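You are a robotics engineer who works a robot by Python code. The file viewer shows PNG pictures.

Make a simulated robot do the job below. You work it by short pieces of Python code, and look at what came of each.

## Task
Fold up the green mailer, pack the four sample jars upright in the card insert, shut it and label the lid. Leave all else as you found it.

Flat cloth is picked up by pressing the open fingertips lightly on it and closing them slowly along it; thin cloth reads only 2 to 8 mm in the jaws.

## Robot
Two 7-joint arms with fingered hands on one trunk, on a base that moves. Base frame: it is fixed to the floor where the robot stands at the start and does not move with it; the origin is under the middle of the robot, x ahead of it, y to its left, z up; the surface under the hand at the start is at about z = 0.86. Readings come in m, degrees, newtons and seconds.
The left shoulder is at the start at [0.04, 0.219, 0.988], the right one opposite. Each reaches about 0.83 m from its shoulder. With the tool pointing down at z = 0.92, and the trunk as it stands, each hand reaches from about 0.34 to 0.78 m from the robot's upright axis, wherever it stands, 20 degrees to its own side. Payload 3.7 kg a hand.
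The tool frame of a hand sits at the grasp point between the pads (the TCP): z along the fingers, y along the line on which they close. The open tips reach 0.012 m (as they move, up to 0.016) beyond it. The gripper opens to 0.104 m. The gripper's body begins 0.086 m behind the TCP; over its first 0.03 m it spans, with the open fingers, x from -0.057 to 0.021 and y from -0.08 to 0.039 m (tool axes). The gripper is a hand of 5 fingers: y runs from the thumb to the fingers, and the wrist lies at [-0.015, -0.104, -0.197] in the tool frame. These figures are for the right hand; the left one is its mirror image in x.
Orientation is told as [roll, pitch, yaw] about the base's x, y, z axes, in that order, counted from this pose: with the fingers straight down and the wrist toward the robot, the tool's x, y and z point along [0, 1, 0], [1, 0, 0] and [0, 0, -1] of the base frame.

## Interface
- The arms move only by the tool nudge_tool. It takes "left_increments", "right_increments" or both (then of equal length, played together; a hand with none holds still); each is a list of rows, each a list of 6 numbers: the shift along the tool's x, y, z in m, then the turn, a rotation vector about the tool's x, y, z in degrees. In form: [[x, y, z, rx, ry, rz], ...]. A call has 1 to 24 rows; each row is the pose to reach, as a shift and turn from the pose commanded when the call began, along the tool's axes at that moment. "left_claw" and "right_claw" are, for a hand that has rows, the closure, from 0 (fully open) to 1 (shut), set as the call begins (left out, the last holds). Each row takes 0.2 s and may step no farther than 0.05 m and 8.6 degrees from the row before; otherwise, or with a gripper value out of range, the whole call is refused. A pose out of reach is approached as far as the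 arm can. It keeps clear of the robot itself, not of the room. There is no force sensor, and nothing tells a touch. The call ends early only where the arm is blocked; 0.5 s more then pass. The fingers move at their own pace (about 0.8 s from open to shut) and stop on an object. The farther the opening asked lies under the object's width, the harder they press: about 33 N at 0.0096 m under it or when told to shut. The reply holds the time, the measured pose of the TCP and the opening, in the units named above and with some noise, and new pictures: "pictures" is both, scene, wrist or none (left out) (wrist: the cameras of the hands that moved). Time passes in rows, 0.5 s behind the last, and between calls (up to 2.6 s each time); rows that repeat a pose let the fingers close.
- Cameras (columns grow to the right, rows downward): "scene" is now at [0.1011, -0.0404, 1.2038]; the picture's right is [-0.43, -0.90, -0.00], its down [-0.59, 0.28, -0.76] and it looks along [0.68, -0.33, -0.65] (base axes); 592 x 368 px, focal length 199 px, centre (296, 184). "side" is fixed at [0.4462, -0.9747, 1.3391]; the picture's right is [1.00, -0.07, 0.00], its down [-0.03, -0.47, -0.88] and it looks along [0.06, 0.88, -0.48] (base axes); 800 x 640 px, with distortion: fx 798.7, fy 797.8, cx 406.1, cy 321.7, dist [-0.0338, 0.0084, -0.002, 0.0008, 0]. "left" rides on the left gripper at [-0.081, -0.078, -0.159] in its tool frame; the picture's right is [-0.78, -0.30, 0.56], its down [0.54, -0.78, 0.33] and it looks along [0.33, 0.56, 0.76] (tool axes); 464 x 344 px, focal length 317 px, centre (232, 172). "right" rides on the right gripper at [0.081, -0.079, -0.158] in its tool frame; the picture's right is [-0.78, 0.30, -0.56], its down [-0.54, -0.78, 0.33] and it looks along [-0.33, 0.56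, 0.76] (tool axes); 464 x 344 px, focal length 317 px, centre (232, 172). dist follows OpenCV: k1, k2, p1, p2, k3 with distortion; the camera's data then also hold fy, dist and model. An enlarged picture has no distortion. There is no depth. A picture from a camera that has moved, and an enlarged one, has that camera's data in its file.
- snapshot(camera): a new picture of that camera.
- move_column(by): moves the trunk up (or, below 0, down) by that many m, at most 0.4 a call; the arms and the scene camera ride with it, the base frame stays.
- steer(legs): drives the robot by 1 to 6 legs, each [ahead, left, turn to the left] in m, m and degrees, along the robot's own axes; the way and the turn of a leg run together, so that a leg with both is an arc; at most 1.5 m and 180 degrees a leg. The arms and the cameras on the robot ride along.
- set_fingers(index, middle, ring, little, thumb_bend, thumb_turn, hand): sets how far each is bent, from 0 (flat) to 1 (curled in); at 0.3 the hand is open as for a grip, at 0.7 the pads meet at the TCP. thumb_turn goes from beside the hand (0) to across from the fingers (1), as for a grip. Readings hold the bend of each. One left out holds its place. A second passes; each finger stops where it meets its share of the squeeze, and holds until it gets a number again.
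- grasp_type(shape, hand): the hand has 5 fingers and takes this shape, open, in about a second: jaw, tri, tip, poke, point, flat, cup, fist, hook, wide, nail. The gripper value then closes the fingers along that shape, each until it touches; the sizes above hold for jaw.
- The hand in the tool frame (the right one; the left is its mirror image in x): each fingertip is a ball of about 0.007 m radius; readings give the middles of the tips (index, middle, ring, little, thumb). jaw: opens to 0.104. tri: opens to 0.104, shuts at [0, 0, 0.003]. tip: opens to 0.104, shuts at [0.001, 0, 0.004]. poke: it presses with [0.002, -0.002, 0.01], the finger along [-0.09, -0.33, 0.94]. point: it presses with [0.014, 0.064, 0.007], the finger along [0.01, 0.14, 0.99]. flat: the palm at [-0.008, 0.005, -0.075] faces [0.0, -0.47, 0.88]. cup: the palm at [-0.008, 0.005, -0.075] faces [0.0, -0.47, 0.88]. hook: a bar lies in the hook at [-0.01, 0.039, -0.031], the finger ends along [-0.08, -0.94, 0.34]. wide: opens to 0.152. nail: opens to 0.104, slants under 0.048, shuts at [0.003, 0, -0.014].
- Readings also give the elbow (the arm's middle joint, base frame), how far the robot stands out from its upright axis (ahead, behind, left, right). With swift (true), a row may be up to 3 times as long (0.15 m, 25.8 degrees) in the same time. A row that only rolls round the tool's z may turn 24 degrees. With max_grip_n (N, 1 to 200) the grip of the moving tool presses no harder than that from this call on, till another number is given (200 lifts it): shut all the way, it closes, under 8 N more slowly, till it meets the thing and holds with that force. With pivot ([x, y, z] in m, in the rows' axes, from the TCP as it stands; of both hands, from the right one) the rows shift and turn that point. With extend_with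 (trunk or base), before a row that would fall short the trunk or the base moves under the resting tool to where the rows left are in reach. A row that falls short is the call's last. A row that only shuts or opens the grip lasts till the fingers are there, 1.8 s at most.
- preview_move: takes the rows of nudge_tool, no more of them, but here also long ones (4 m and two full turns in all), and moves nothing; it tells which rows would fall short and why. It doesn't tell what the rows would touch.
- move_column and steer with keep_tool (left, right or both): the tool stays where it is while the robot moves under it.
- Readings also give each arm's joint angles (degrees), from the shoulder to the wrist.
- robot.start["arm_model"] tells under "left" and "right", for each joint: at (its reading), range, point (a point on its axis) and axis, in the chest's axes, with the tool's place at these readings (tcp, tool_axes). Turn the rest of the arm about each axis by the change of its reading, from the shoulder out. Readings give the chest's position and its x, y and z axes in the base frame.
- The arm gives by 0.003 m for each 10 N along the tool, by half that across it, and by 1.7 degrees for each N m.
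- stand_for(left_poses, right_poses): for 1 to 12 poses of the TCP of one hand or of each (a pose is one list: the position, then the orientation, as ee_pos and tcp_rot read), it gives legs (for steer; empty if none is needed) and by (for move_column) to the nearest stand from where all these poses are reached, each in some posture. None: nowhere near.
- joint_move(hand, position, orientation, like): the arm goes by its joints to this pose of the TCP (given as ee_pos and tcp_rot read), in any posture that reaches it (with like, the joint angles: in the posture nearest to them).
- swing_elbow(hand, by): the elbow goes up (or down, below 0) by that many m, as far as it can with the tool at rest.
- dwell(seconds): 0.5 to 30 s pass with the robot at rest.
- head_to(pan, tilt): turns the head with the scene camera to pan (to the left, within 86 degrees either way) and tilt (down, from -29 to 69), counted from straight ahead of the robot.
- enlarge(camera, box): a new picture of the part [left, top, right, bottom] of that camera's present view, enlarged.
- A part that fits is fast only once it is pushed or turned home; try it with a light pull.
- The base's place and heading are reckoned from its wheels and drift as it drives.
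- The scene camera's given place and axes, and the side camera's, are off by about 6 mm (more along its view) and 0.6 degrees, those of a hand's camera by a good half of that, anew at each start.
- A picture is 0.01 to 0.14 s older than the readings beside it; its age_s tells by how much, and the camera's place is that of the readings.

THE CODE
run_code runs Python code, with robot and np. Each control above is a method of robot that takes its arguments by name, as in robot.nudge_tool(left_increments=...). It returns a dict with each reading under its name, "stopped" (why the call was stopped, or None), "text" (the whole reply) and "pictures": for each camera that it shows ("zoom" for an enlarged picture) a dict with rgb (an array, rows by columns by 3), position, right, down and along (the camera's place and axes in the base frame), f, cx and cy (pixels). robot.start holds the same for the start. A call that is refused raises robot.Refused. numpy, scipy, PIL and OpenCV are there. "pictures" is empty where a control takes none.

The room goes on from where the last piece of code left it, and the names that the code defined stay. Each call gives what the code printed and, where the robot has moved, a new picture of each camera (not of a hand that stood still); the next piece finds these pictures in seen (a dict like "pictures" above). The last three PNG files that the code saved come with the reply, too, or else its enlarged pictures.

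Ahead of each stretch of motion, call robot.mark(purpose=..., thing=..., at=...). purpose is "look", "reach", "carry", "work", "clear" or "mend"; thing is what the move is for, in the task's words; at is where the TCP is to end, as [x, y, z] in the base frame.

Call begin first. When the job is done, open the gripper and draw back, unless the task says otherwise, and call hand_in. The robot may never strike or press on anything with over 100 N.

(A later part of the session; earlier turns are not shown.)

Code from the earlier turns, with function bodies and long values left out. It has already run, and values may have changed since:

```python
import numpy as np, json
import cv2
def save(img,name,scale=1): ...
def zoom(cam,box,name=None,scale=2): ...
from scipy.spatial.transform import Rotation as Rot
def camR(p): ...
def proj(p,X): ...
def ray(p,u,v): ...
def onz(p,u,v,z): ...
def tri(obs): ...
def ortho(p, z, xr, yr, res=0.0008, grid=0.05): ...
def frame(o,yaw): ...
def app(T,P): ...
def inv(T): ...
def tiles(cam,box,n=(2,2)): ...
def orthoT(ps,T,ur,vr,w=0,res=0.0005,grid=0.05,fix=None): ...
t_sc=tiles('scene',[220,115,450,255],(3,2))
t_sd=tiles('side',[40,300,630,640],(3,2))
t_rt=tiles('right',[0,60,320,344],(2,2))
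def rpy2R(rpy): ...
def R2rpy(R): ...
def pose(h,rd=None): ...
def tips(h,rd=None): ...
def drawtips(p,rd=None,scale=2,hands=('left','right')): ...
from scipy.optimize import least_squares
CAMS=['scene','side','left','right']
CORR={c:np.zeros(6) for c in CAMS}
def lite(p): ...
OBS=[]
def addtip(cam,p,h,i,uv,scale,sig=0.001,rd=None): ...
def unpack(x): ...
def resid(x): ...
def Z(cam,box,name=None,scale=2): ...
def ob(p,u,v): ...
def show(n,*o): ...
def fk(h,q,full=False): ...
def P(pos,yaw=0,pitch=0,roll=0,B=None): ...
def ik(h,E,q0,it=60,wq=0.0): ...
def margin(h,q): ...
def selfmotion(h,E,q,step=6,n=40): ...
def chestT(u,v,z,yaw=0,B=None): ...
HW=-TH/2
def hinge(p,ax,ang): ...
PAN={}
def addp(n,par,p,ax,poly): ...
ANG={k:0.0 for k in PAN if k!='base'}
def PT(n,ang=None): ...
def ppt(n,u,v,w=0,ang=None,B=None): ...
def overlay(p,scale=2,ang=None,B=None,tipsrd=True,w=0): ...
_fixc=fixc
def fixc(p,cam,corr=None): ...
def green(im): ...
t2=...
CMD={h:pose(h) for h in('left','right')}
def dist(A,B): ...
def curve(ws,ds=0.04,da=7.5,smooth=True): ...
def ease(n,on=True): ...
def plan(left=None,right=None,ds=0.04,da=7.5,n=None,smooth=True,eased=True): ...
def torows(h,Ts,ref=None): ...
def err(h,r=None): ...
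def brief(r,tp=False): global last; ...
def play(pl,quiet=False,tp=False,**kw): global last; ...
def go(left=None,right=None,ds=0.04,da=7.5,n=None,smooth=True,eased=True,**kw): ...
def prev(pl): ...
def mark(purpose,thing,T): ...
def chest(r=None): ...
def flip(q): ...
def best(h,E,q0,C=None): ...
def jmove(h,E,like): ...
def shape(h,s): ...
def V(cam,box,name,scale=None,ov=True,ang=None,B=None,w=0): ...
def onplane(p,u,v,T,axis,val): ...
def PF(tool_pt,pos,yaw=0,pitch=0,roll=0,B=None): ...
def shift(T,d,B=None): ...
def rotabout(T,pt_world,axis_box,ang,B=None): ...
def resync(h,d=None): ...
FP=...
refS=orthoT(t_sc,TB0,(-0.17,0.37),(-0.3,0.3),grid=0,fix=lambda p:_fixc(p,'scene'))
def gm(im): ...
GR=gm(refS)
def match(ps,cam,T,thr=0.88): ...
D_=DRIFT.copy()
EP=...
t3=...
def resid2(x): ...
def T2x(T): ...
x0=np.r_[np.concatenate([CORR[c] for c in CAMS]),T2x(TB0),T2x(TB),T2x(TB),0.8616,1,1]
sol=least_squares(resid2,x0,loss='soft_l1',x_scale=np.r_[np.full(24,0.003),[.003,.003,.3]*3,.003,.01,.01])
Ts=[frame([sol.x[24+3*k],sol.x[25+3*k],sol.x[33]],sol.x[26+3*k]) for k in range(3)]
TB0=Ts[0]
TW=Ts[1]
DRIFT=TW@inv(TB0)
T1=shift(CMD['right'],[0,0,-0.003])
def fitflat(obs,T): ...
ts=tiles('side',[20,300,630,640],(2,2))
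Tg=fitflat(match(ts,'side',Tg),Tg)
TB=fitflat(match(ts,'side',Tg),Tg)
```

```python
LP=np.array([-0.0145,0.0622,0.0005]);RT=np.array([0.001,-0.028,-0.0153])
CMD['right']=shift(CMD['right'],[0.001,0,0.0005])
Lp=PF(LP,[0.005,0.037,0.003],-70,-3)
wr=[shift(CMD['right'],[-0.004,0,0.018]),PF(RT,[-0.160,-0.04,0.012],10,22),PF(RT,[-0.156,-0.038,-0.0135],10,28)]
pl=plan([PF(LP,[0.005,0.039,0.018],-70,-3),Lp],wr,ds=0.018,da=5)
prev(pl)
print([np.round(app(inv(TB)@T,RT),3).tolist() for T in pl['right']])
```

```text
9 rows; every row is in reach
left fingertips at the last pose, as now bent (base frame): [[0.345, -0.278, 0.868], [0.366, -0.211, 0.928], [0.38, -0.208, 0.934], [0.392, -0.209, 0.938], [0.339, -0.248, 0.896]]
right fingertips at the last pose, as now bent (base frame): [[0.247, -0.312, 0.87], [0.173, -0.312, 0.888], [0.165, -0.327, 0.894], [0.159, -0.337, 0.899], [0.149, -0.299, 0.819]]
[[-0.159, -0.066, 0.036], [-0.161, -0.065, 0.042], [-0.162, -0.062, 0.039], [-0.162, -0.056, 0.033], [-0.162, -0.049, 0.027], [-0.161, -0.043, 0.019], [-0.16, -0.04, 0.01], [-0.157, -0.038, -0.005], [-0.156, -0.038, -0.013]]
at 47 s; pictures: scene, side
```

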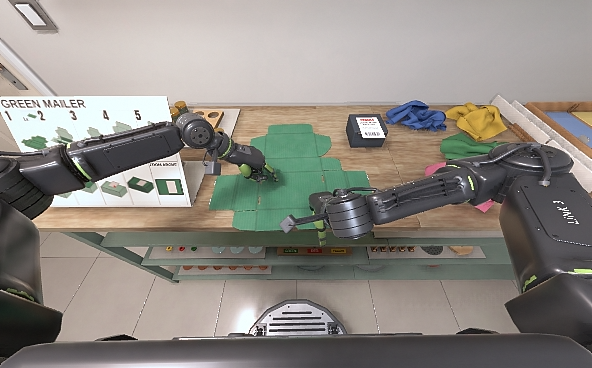

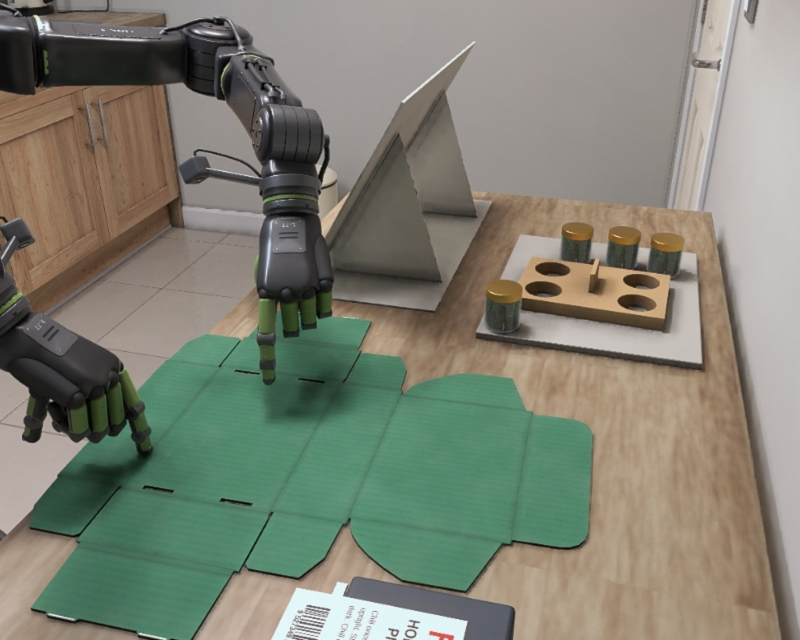

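```python
mark('reach','green mailer front wall',pl['right'][-1])
play({h:pl[h][:2] for h in pl},quiet=True)
play({h:pl[h][2:] for h in pl},right_claw=0.62,tp=True)
p2=V('right',[130,200,330,344],'z2.png')
p1=V('side',[0,360,200,520],'z1.png')
```

```text
t=49.6 stop=None chest z 1.175
 left [-0.0025  0.099   0.0089] rpy [ -0.3   2.9 -69.9] err(mm,deg) [ 0.1 -1.3  2.1] [-0.2  0.2  0.1] gap 0.0000 point q [ 79.  45. -94. 100.  90. -47. -16.] elb [-0.19  0.43  0.27]
    bend [0.29, 1.0, 1.0, 1.0, 0.98, 0.87] tips(tool) [[-0.0142, 0.0631, 0.0002], [0.0099, -0.0074, -0.0573], [0.0247, -0.0099, -0.0625], [0.0368, -0.0092, -0.0665], [-0.0179, 0.0298, -0.0265]]
    tips(box) [[0.0058, 0.0349, 0.0056], [0.0055, 0.1067, 0.0664], [0.0187, 0.1139, 0.0717], [0.0304, 0.1172, 0.0756], [-0.0085, 0.0637, 0.0339]]
 right [-0.1243 -0.0325 -0.0126] rpy [  0.  -27.7  10.2] err(mm,deg) [0.1 0.9 1.3] [-0.1  0.3  0.2] gap 0.0410 nail q [  67.   24. -122.  134.  -16. -102.  110.] elb [-0.18 -0.33  0.19]
    bend [0.64, 0.93, 0.95, 0.96, 0.43, 1.0] tips(tool) [[0.0017, 0.0273, -0.014], [-0.0092, -0.0045, -0.0468], [-0.0252, -0.0074, -0.0545], [-0.0358, -0.0085, -0.062], [0.0008, -0.0286, -0.0147]]
    tips(box) [[-0.1072, -0.0277, 0.0125], [-0.148, -0.0461, 0.0267], [-0.1512, -0.0629, 0.0322], [-0.1537, -0.0742, 0.0383], [-0.1561, -0.0374, -0.0129]]
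at 50 s; pictures: scene, right, left, side, z2.png, z1.png
```

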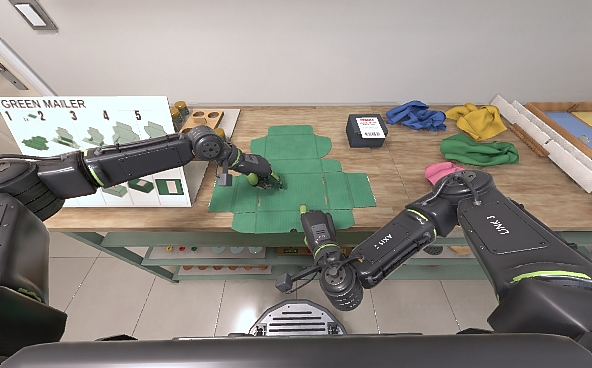

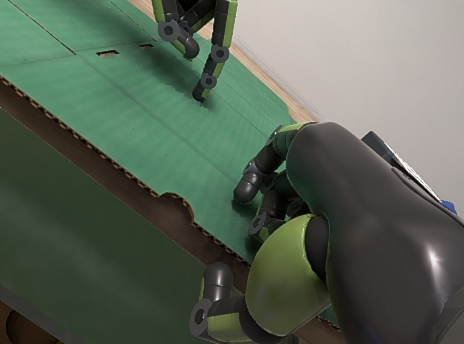

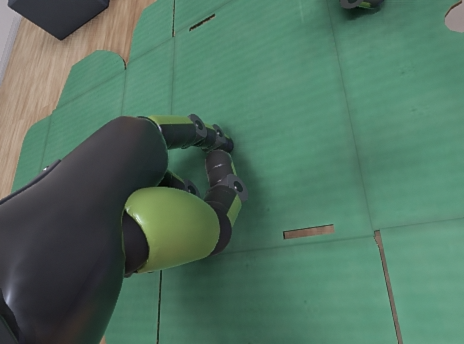

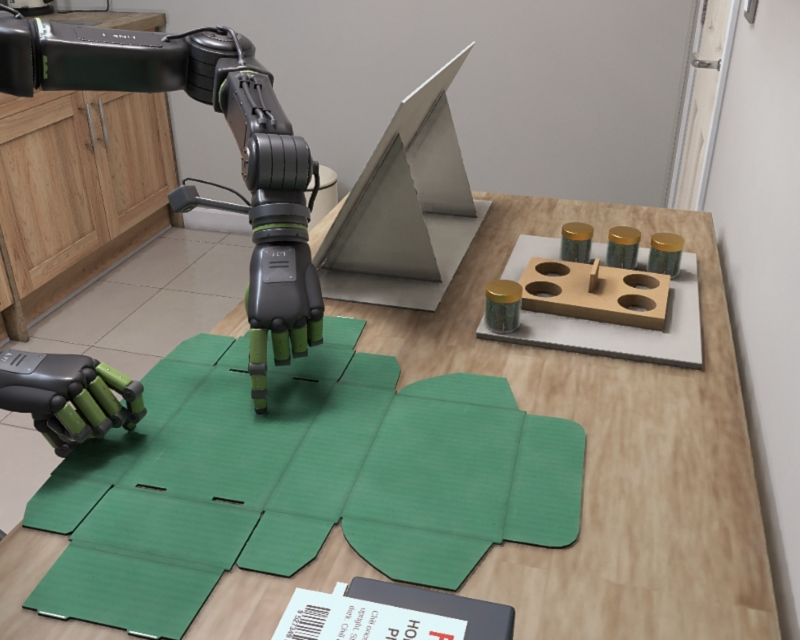

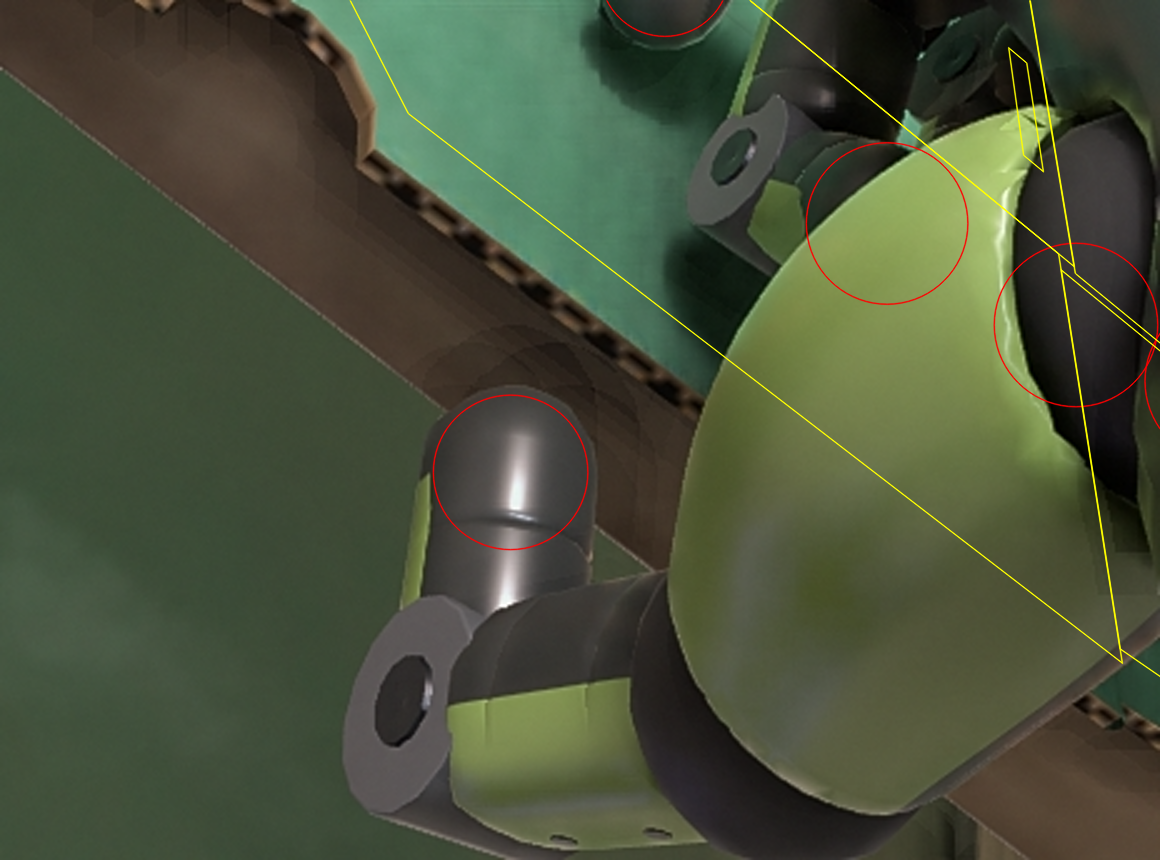

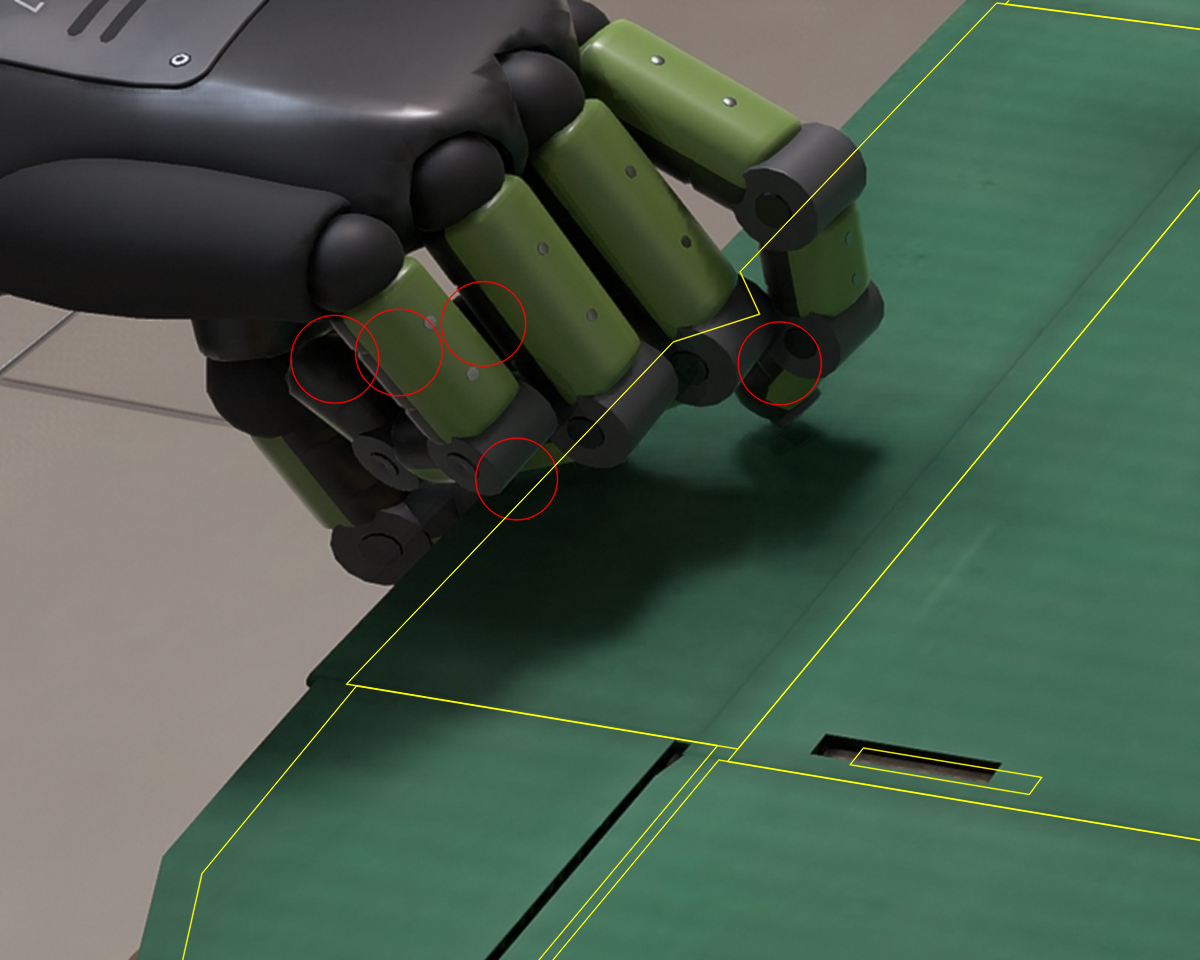

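```python
ts=tiles('side',[10,300,630,640],(2,2))
Tg=TB@frame([-0.0065,0.001,0],0)
Tg=fitflat(match(ts,'side',Tg),Tg);TB=fitflat(match(ts,'side',Tg),Tg);print(T2x(inv(TW)@TB))
def fwpt(th,r=0.058,n=0.0091,v=-0.038):
    t=np.radians(th);return [-0.0717-r*np.cos(t)-n*np.sin(t),v,HW+r*np.sin(t)-n*np.cos(t)]
wr=[PF(RT,[-0.140,-0.038,-0.014],10,28),PF(RT,[-0.133,-0.038,-0.009],10,28)]+[PF(RT,fwpt(th,0.059),10,28-th*0.17) for th in(12,25,40,55,70,83,95,102,105)]
mark('work','green mailer front wall',wr[-1])
play({'right':wr},tp=True)
p1=V('side',[0,260,400,600],'z1.png',ang={'fw':105})
```

```text
20 pts rms 0.3640755462331113
19 pts rms 0.33468679315056965
[np.float64(-0.02950606050553717), np.float64(0.0016334286500819528), np.float64(1.212887556303828)]
t=52.3 stop=None chest z 1.176
 left [0.009  0.0975 0.0156] rpy [  0.2   1.2 -68.8] err(mm,deg) [ 4.9 -2.8  8.8] [-1.6 -0.8  1. ] gap 0.0000 point q [ 79.  45. -93. 100.  89. -46. -16.] elb [-0.19  0.43  0.27]
    bend [0.26, 1.0, 1.0, 1.0, 0.98, 0.87] tips(tool) [[-0.0121, 0.0664, -0.0009], [0.0099, -0.0074, -0.0573], [0.0247, -0.0099, -0.0625], [0.0368, -0.0092, -0.0665], [-0.0179, 0.0298, -0.0265]]
    tips(box) [[0.0218, 0.0312, 0.0151], [0.0159, 0.1068, 0.0731], [0.0288, 0.1143, 0.0784], [0.0403, 0.118, 0.0824], [0.0032, 0.0627, 0.0414]]
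 right [-0.0369 -0.0365  0.046 ] rpy [  0.3 -10.3  10.3] err(mm,deg) [-1.7 -2.8 -1.8] [ 0.3 -0.1  0.3] gap 0.0418 nail q [  82.   30. -102.  126.   27.  -82.   94.] elb [-0.16 -0.36  0.27]
    bend [0.64, 0.93, 0.95, 0.96, 0.44, 1.0] tips(tool) [[0.0017, 0.0273, -0.014], [-0.0092, -0.0045, -0.0468], [-0.0252, -0.0074, -0.0545], [-0.0358, -0.0085, -0.062], [0.004, -0.0289, -0.0157]]
    tips(box) [[-0.0132, -0.0305, 0.0647], [-0.0478, -0.0481, 0.0912], [-0.0491, -0.0646, 0.0982], [-0.0496, -0.0755, 0.1053], [-0.0684, -0.0382, 0.0563]]
at 52 s; pictures: scene, right, left, side, z1.png
```

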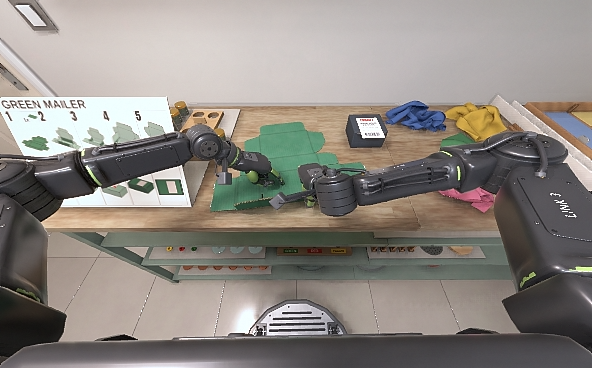

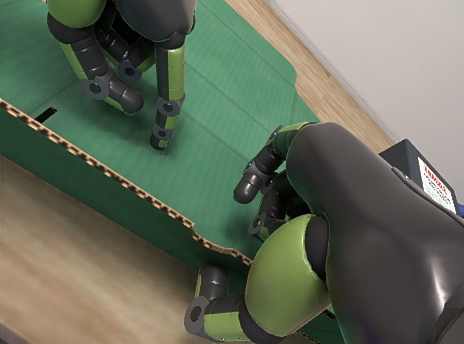

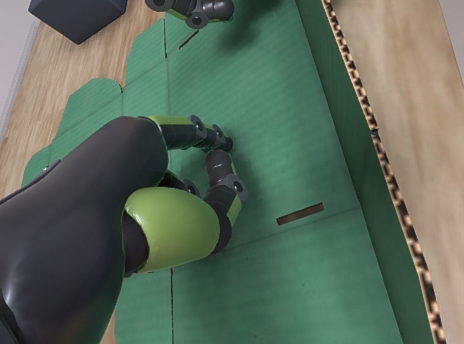

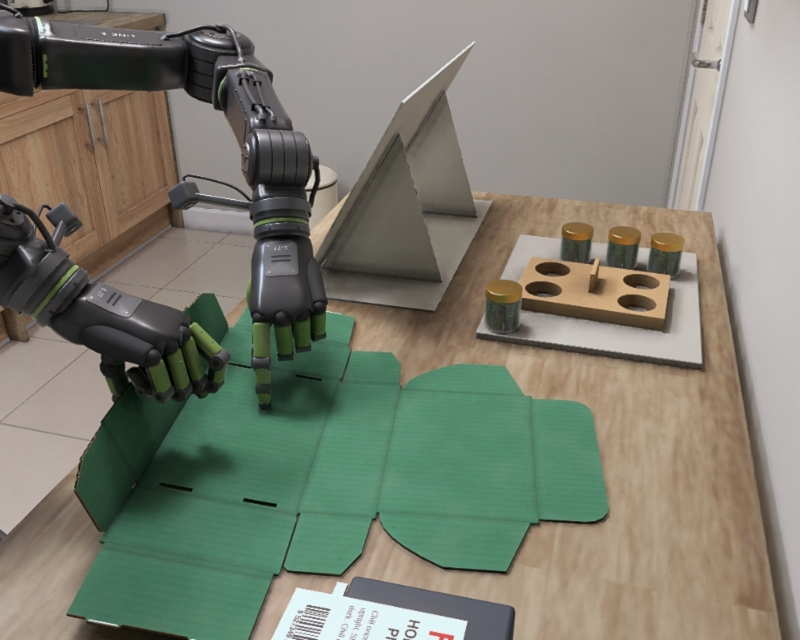

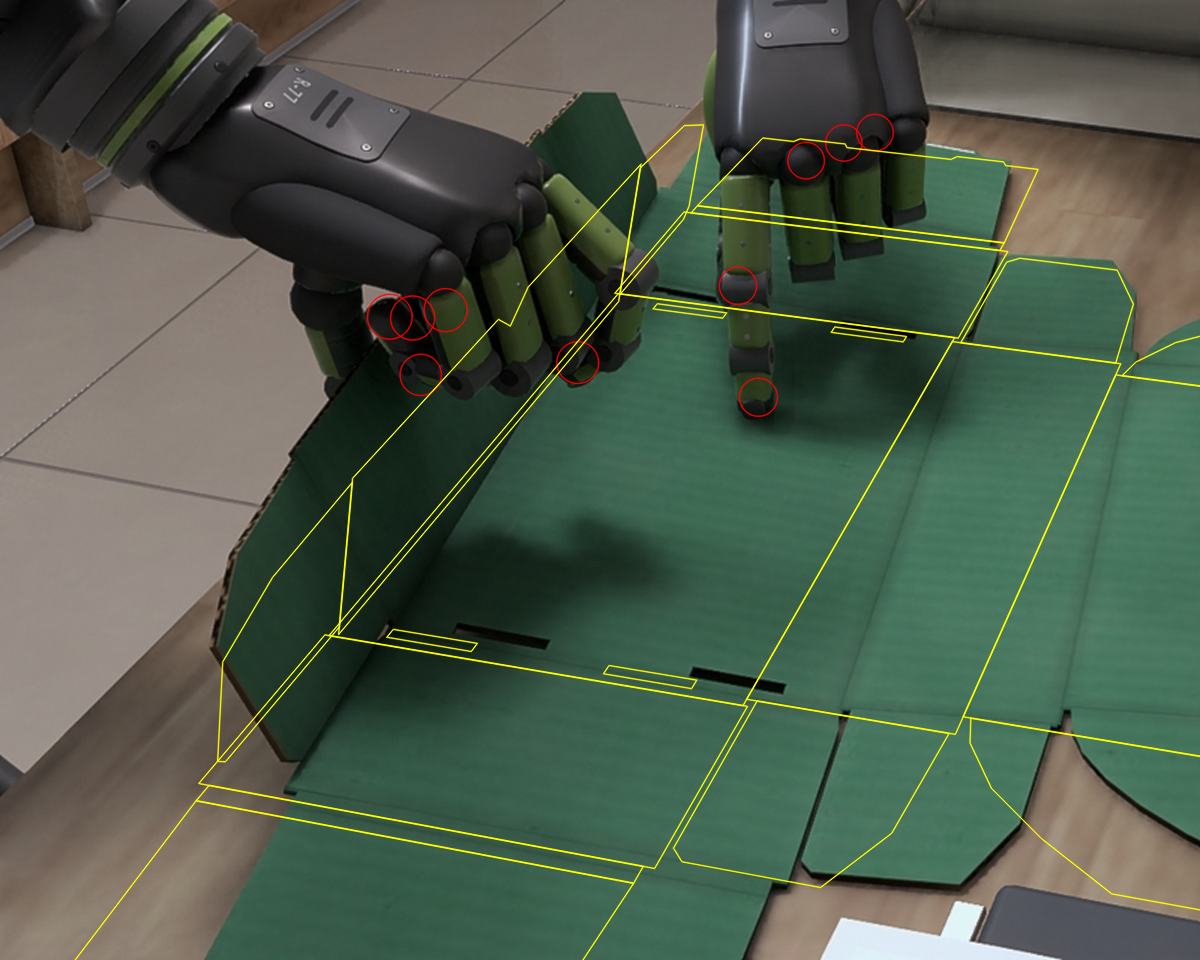

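```python
def fit(picks,names,free='xyt',apply=True,B=None):
    """picks: (p,px,py,panel,u,v,w)"""
    global TB
    B=TB if B is None else B
    def mk(x):
        d=dict(zip(free,x));D=np.eye(4);D[:3,3]=[d.get('x',0),d.get('y',0),d.get('z',0)]
        D[:3,:3]=Rot.from_euler('xyz',[d.get('r',0),d.get('p',0),d.get('t',0)],degrees=True).as_matrix()
        return B@D,dict(zip(names,x[len(free):]))
    def f(x):
        T,a=mk(x);out=[]
        for p,px,py,n,u,v,w in picks:
            X=ppt(n,u,v,w,a,T);d=(X-p['position'])@p['along']
            out+=list((proj(p,X)[0]-np.array([px,py])/p['scale'])/p['f']*d/0.001)
        return np.array(out+[(x[len(free)+i]-ANG[n])/60 for i,n in enumerate(names)])
    s=least_squares(f,np.r_[np.zeros(len(free)),[ANG[n] for n in names]],loss='soft_l1',x_scale=[.003 if c in'xyz' else 1 for c in free]+[3]*len(names))
    T,a=mk(s.x);print('base',dict(zip(free,np.round(s.x,4))),'in TW',np.round(T2x(inv(TW)@T),4),{k:round(float(v),1) for k,v in a.items()},'res mm',np.round(s.fun[:2*len(picks)],1))
    if apply: TB=T;ANG.update(a)
    return T,a
ANG['fw']=65
T_,a_=fit([(p1,460,624,'base',-.0528,-.1001,0),(p1,549,640,'base',-.0229,-.1001,0),(p1,695,667,'base',.0229,-.1001,0),(p1,785,685,'base',.0528,-.1001,0),(p1,659,287,'base',-.0528,.1041,0),(p1,915,335,'base',.0528,.1041,0),(p1,285,791,'swR',-.0732,-.1768,0),(p1,218,645,'feR',-.1217,-.1726,0),(p1,293,455,'fw',-.1397,-.1051,0),(p1,583,93,'feL',-.1217,.1726,0)],['fw'],'xyzrpt',apply=False)
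```

```text
base {'x': np.float64(0.0182), 'y': np.float64(-0.0057), 'z': np.float64(0.0095), 'r': np.float64(-0.125), 'p': np.float64(8.482), 't': np.float64(7.4257)} in TW [-0.0112 -0.0037  8.6386] {'fw': 62.7} res mm [-0.5  0.   0.7  0.4 -0.3  0.2  0.8  0.  -3.  -0.2 -0.3 -0.3  0.7 -1.1 -0.5  0.8 -0.4 -0.4 10.5  0.4]
at 52 s; pictures: none, as the robot has not moved
```

```python
S=CMD['right'].copy()
wr=[shift(S,d) for d in([-0.001,0,-0.006],[-0.004,0,-0.014],[-0.010,0,-0.021],[-0.020,0,-0.029],[-0.032,0,-0.036],[-0.042,0,-0.040])]
mark('mend','green mailer front wall: let the base down',wr[-1])
play({'right':wr},tp=True)
TB=frame([T_[0,3],T_[1,3],TW[2,3]],T2x(T_)[2])
p1=V('side',[0,260,400,600],'z1.png',ang={'fw':45})
p2=V('left',[200,0,464,344],'z2.png',ang={'fw':45})
```

```text
t=54.1 stop=None chest z 1.178
 left [0.0051 0.1004 0.0107] rpy [  0.    2.7 -69.8] err(mm,deg) [0.9 0.2 3.9] [-0.3 -0.1 -0. ] gap 0.0959 point q [ 79.  45. -94. 100.  89. -47. -16.] elb [-0.19  0.42  0.27]
    bend [0.33, 1.0, 1.0, 1.0, 0.98, 0.87] tips(tool) [[-0.0149, 0.0572, 0.0023], [0.0099, -0.0074, -0.0573], [0.0247, -0.0099, -0.0625], [0.0368, -0.0092, -0.0665], [-0.0179, 0.0298, -0.0265]]
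    tips(box) [[0.0108, 0.0417, 0.0057], [0.0128, 0.1082, 0.0683], [0.0259, 0.1155, 0.0736], [0.0375, 0.1188, 0.0776], [-0.001, 0.0651, 0.0358]]
 right [-0.0757 -0.0319  0.0098] rpy [  0.2 -10.4  10.3] err(mm,deg) [1.6 1.9 2. ] [ 0.2 -0.2  0.3] gap 0.0410 nail q [  76.   28. -106.  130.   18.  -86.   99.] elb [-0.16 -0.35  0.24]
    bend [0.64, 0.93, 0.95, 0.96, 0.44, 1.0] tips(tool) [[0.0017, 0.0273, -0.014], [-0.0092, -0.0045, -0.0468], [-0.0252, -0.0074, -0.0545], [-0.0358, -0.0085, -0.062], [0.0024, -0.028, -0.0164]]
    tips(box) [[-0.052, -0.0259, 0.0285], [-0.0867, -0.0434, 0.055], [-0.088, -0.0599, 0.062], [-0.0884, -0.0708, 0.0691], [-0.1061, -0.035, 0.0209]]
at 54 s; pictures: scene, right, left, side, z1.png, z2.png
```

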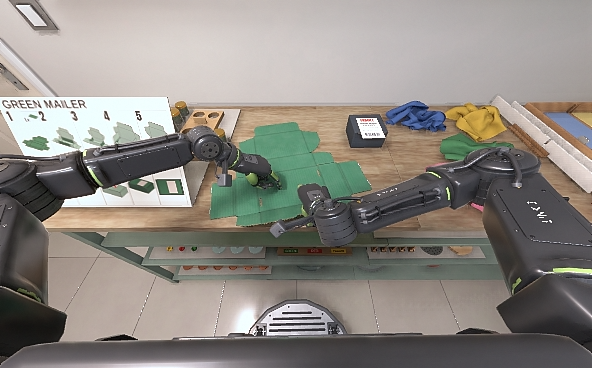

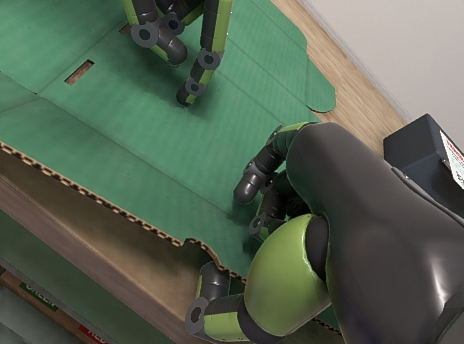

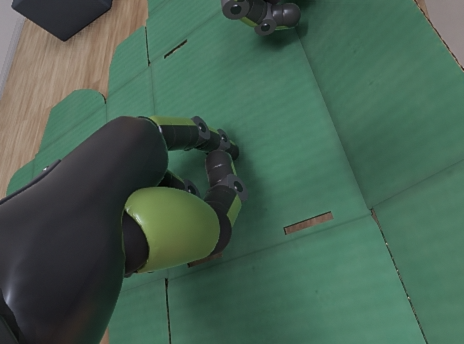

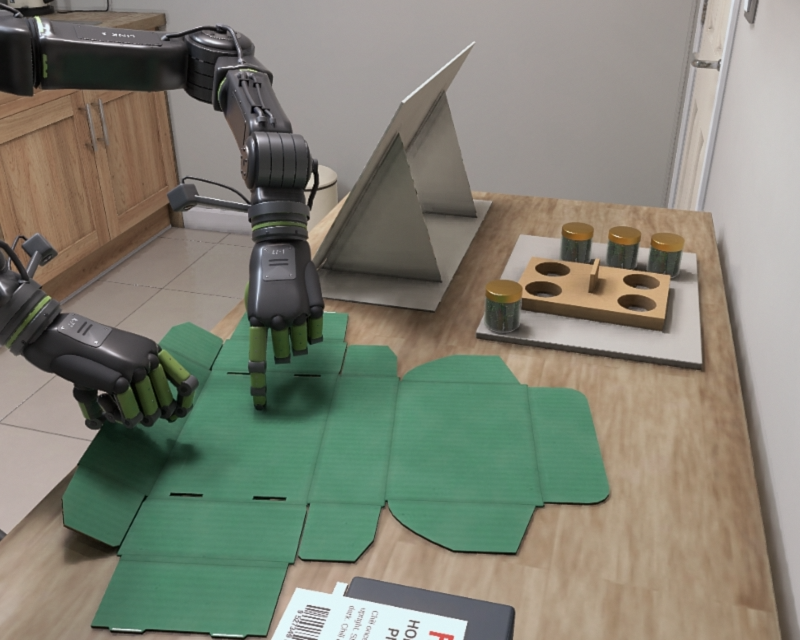

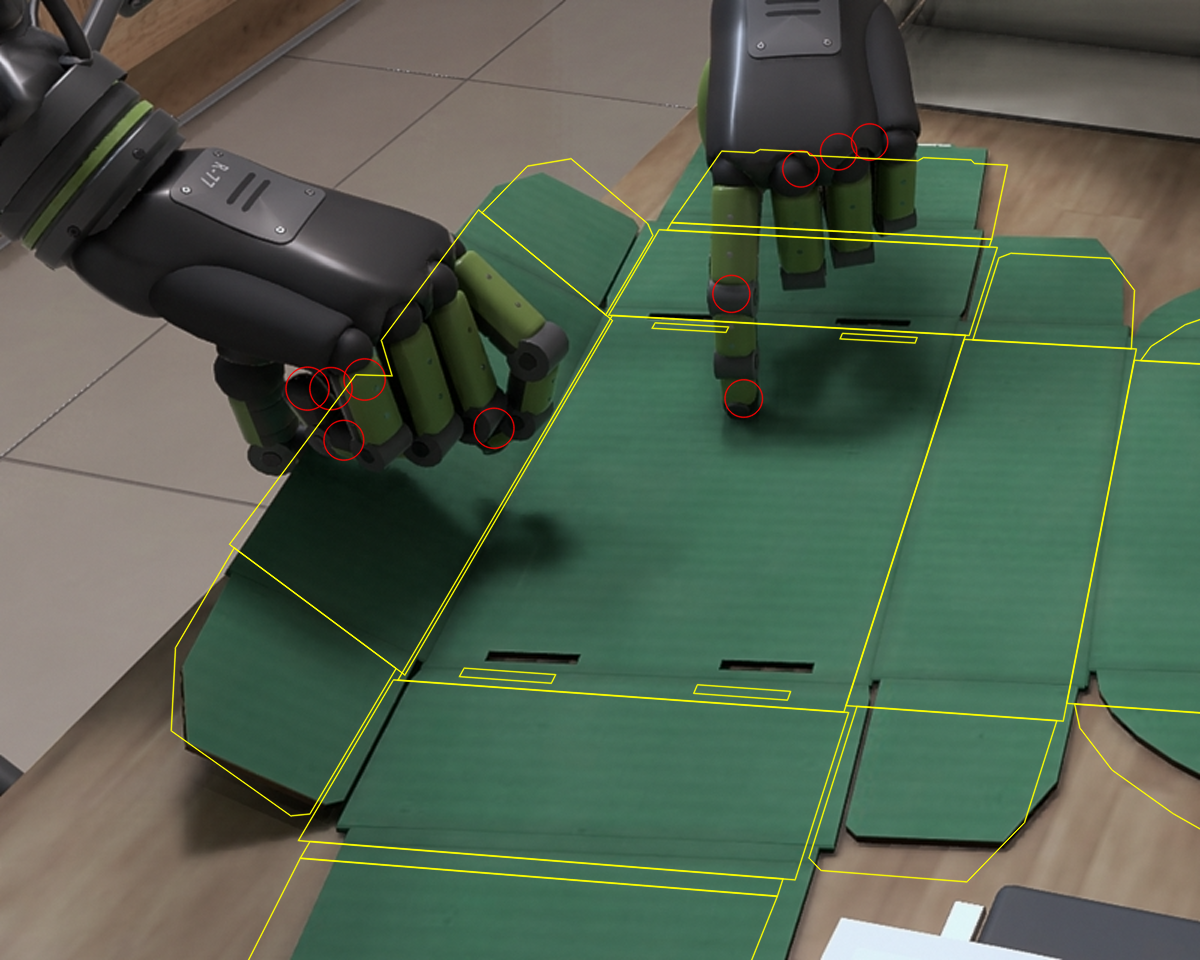

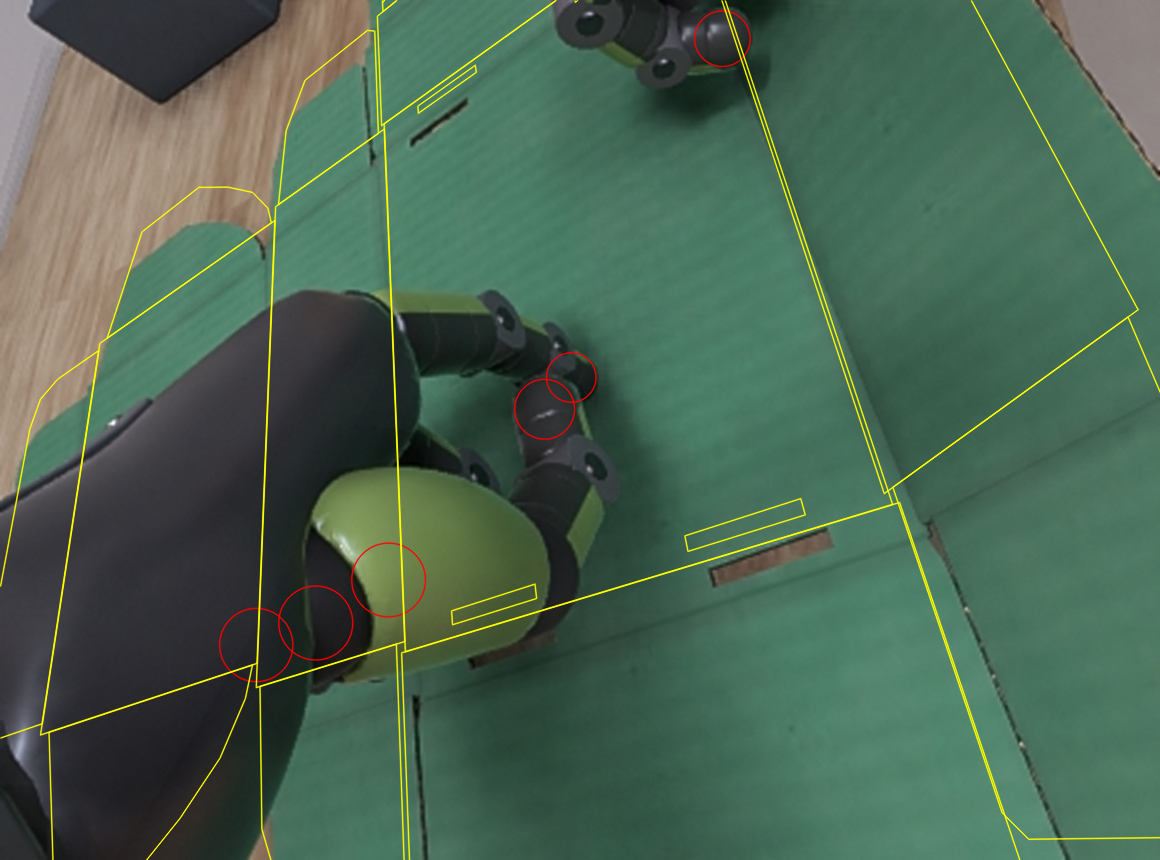

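```python
ANG['fw']=32
fit([(p1,489,652,'base',-.0528,-.1001,0),(p1,580,655,'base',-.0229,-.1001,0),(p1,723,660,'base',.0229,-.1001,0),(p1,814,663,'base',.0528,-.1001,0),(p1,650,313,'base',-.0528,.1041,0),(p1,910,320,'base',.0528,.1041,0),(p1,337,828,'swR',-.0732,-.1768,0),(p1,187,745,'feR',-.1217,-.1726,0),(p1,229,571,'fw',-.1397,-.1051,0),(p1,540,173,'feL',-.1217,.1726,0),(p2,833,545,'base',-.0528,.1041,0),(p2,713,587,'base',-.0229,.1041,0)],['fw'],'xyt')
print('thumb in wall frame',app(inv(TB@PT('fw')),tips('right')[4]),'left tip',app(inv(TB),tips('left')[0]))
p3=V('right',[150,220,290,320],'z2.png')
```

```text
base {'x': np.float64(0.0003), 'y': np.float64(0.0105), 't': np.float64(2.7005)} in TW [-0.0125  0.0067 11.3391] {'fw': 29.4} res mm [ 0.1 -0.4  0.3 -0.2 -0.2 -0.1  0.3 -0.  -0.2 -0.5  0.2 -0.2  0.1 -1.2  0.2  0.1 -0.8 -0.2  0.2 -0.1 -0.1 -1.  -0.3 -1.2]
thumb in wall frame [-0.1319 -0.0175 -0.0098] left tip [0.0003 0.0375 0.0057]
at 54 s; pictures: z2.png
```

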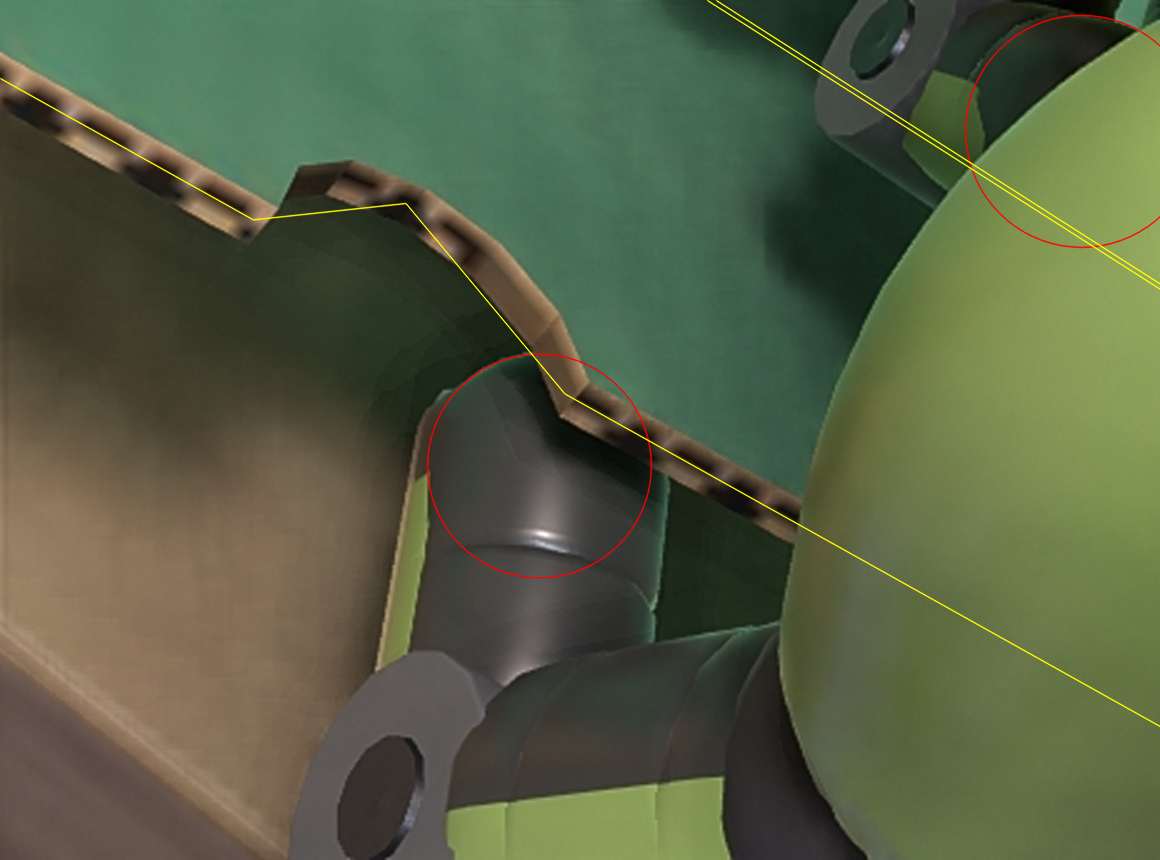

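```python
S=CMD['right'].copy()
wr=[shift(S,d) for d in([-0.003,0,-0.006],[-0.006,0,-0.012])]
play({'right':wr},tp=True)
p1=V('side',[0,260,400,600],'z1.png',ang={'fw':20})
p3=V('right',[150,200,290,320],'z2.png',ang={'fw':20})
```

```text
t=55.0 stop=None chest z 1.175
 left [0.0055 0.0961 0.0083] rpy [ -0.    3.  -79.7] err(mm,deg) [ 1.5 -0.2  1.5] [-0.  -0.   0.2] gap 0.0000 point q [ 79.  45. -94. 100.  89. -47. -16.] elb [-0.13  0.45  0.27]
    bend [0.27, 1.0, 1.0, 1.0, 0.98, 0.87] tips(tool) [[-0.0126, 0.0652, -0.0011], [0.0099, -0.0074, -0.0573], [0.0247, -0.0099, -0.0625], [0.0368, -0.0092, -0.0665], [-0.0179, 0.0298, -0.0265]]
    tips(box) [[0.0047, 0.0297, 0.006], [0.0145, 0.1022, 0.0659], [0.0286, 0.107, 0.0712], [0.0407, 0.1082, 0.0752], [-0.0066, 0.0622, 0.0332]]
 right [-0.1058 -0.0201 -0.0036] rpy [  0.2 -10.3   0.2] err(mm,deg) [-0.1  1.1  0.6] [ 0.2 -0.1  0.3] gap 0.0407 nail q [  75.   28. -109.  130.   16.  -87.  101.] elb [-0.24 -0.32  0.23]
    bend [0.64, 0.93, 0.95, 0.96, 0.44, 1.0] tips(tool) [[0.0017, 0.0273, -0.014], [-0.0092, -0.0045, -0.0468], [-0.0252, -0.0074, -0.0545], [-0.0358, -0.0085, -0.062], [0.001, -0.0278, -0.0147]]
    tips(box) [[-0.0814, -0.0184, 0.0151], [-0.1186, -0.0295, 0.0416], [-0.1227, -0.0456, 0.0486], [-0.1251, -0.0562, 0.0558], [-0.1358, -0.0193, 0.0059]]
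at 55 s; pictures: scene, right, left, side, z1.png, z2.png
```

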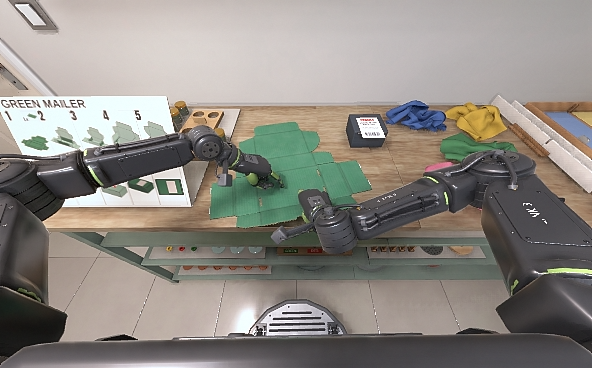

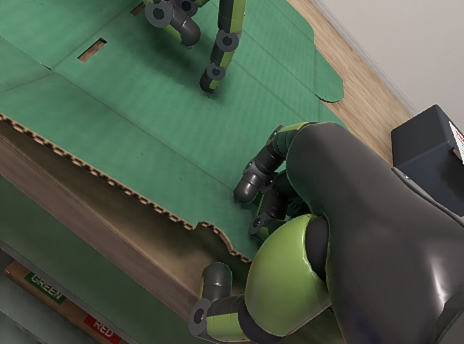

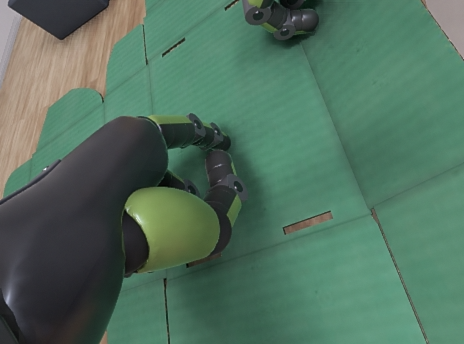

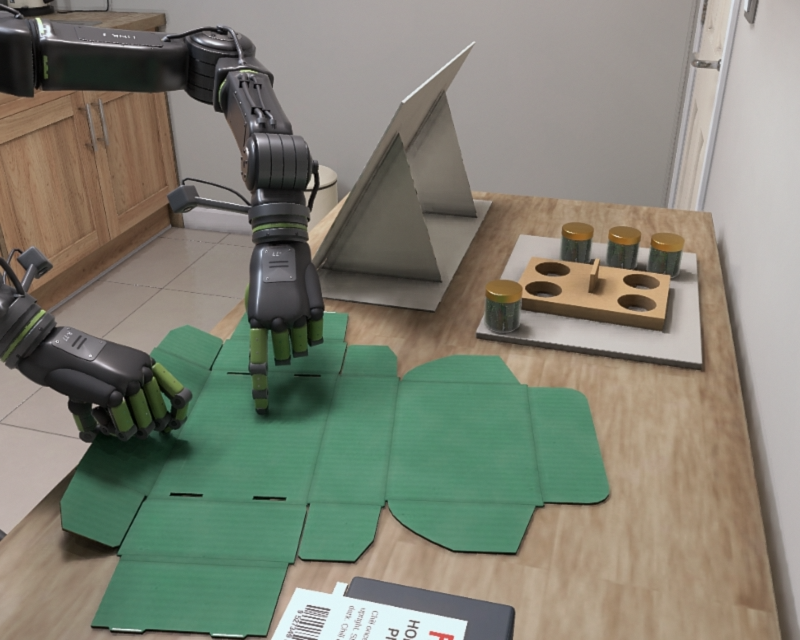

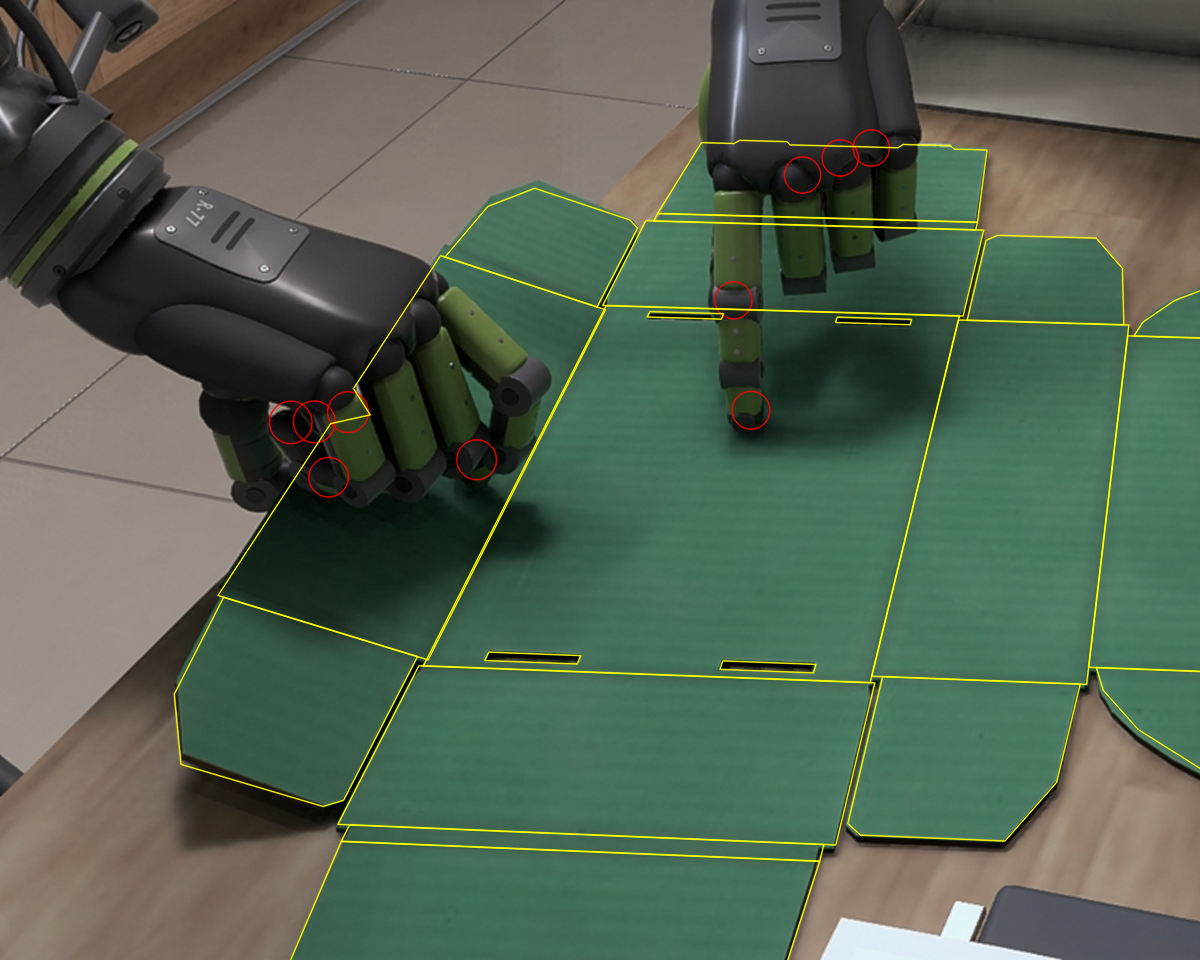

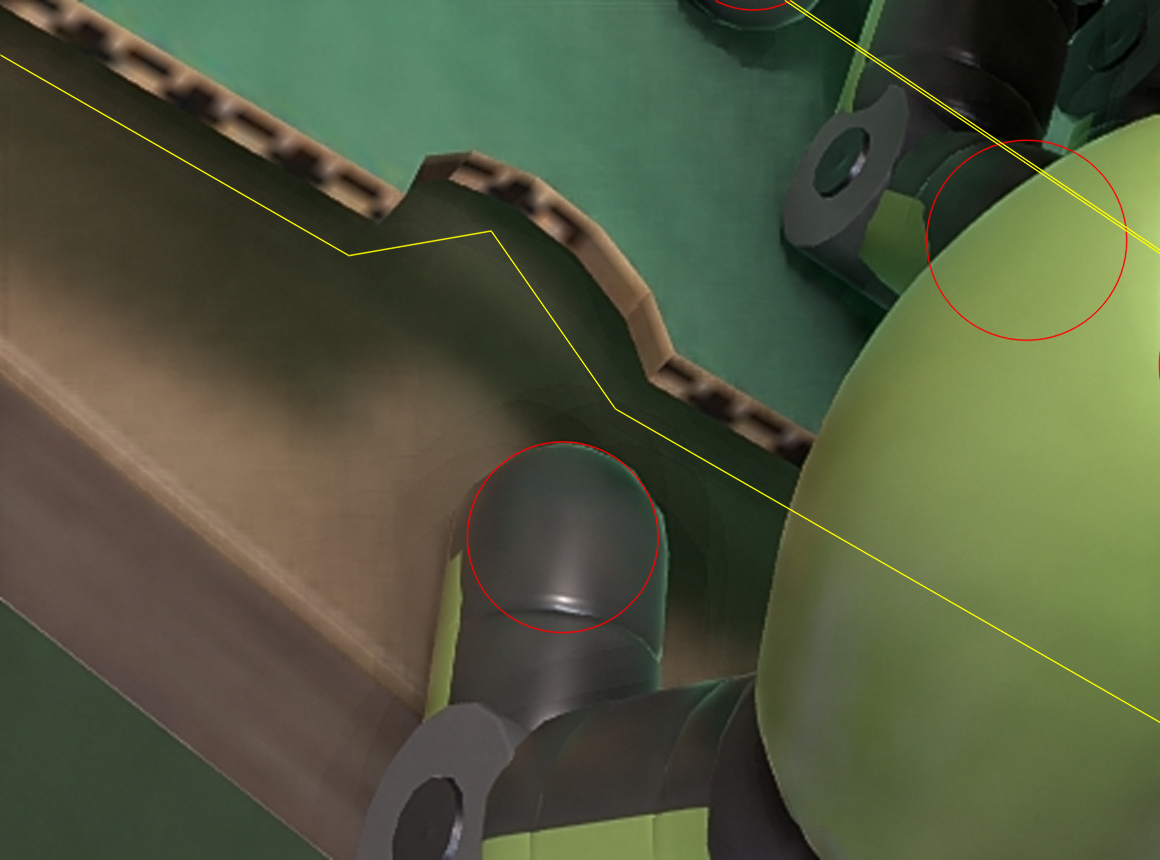

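```python
ANG['fw']=24
def fwpt(th,r=0.058,n=0.0085,v=-0.019):
    t=np.radians(th);return [-0.0717-r*np.cos(t)-n*np.sin(t),v,HW+r*np.sin(t)-n*np.cos(t)]
Lp=shift(CMD['left'],[0,0,-0.0035])
ths=[24,34,46,60,75,90,104,117,126,130]
wr=[PF(RT,fwpt(th,0.061-(th-24)/106*0.016),0,10) for th in ths]
wr=[PF(RT,[-0.132,-0.019,0.010],0,10)]+wr
mark('work','green mailer front wall',wr[-1])
play({'left':[Lp]*len(wr),'right':wr},tp=True)
p1=V('side',[0,260,400,600],'z1.png',ang={'fw':130})
```

```text
t=57.8 stop=None chest z 1.177
 left [0.0052 0.0935 0.0083] rpy [  0.1   2.4 -79.7] err(mm,deg) [ 1.2 -2.8  5. ] [-0.6 -0.2  0.2] gap 0.0960 point q [ 78.  45. -94. 100.  89. -46. -16.] elb [-0.13  0.45  0.27]
    bend [0.29, 1.0, 1.0, 1.0, 0.98, 0.87] tips(tool) [[-0.0135, 0.062, 0.0004], [0.0099, -0.0074, -0.0573], [0.0247, -0.0099, -0.0625], [0.0368, -0.0092, -0.0665], [-0.0179, 0.0298, -0.0265]]
    tips(box) [[0.003, 0.0302, 0.0053], [0.014, 0.1002, 0.0659], [0.0281, 0.105, 0.0712], [0.0402, 0.1063, 0.0752], [-0.0069, 0.0599, 0.0335]]
 right [-0.0209 -0.0193  0.0285] rpy [ 0.3 -9.7  0.1] err(mm,deg) [-1.9  0.7  0.2] [0.3 0.3 0.1] gap 0.0407 nail q [  81.   26. -102.  116.   28.  -76.   91.] elb [-0.22 -0.32  0.26]
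    bend [0.65, 0.93, 0.95, 0.96, 0.44, 1.0] tips(tool) [[0.0017, 0.0273, -0.014], [-0.0092, -0.0045, -0.0468], [-0.0252, -0.0074, -0.0545], [-0.0358, -0.0085, -0.062], [0.0013, -0.0279, -0.0148]]
    tips(box) [[0.0036, -0.0176, 0.0469], [-0.0332, -0.0288, 0.0738], [-0.0373, -0.0448, 0.0808], [-0.0397, -0.0554, 0.088], [-0.0509, -0.0181, 0.0384]]
at 58 s; pictures: scene, right, left, side, z1.png
```

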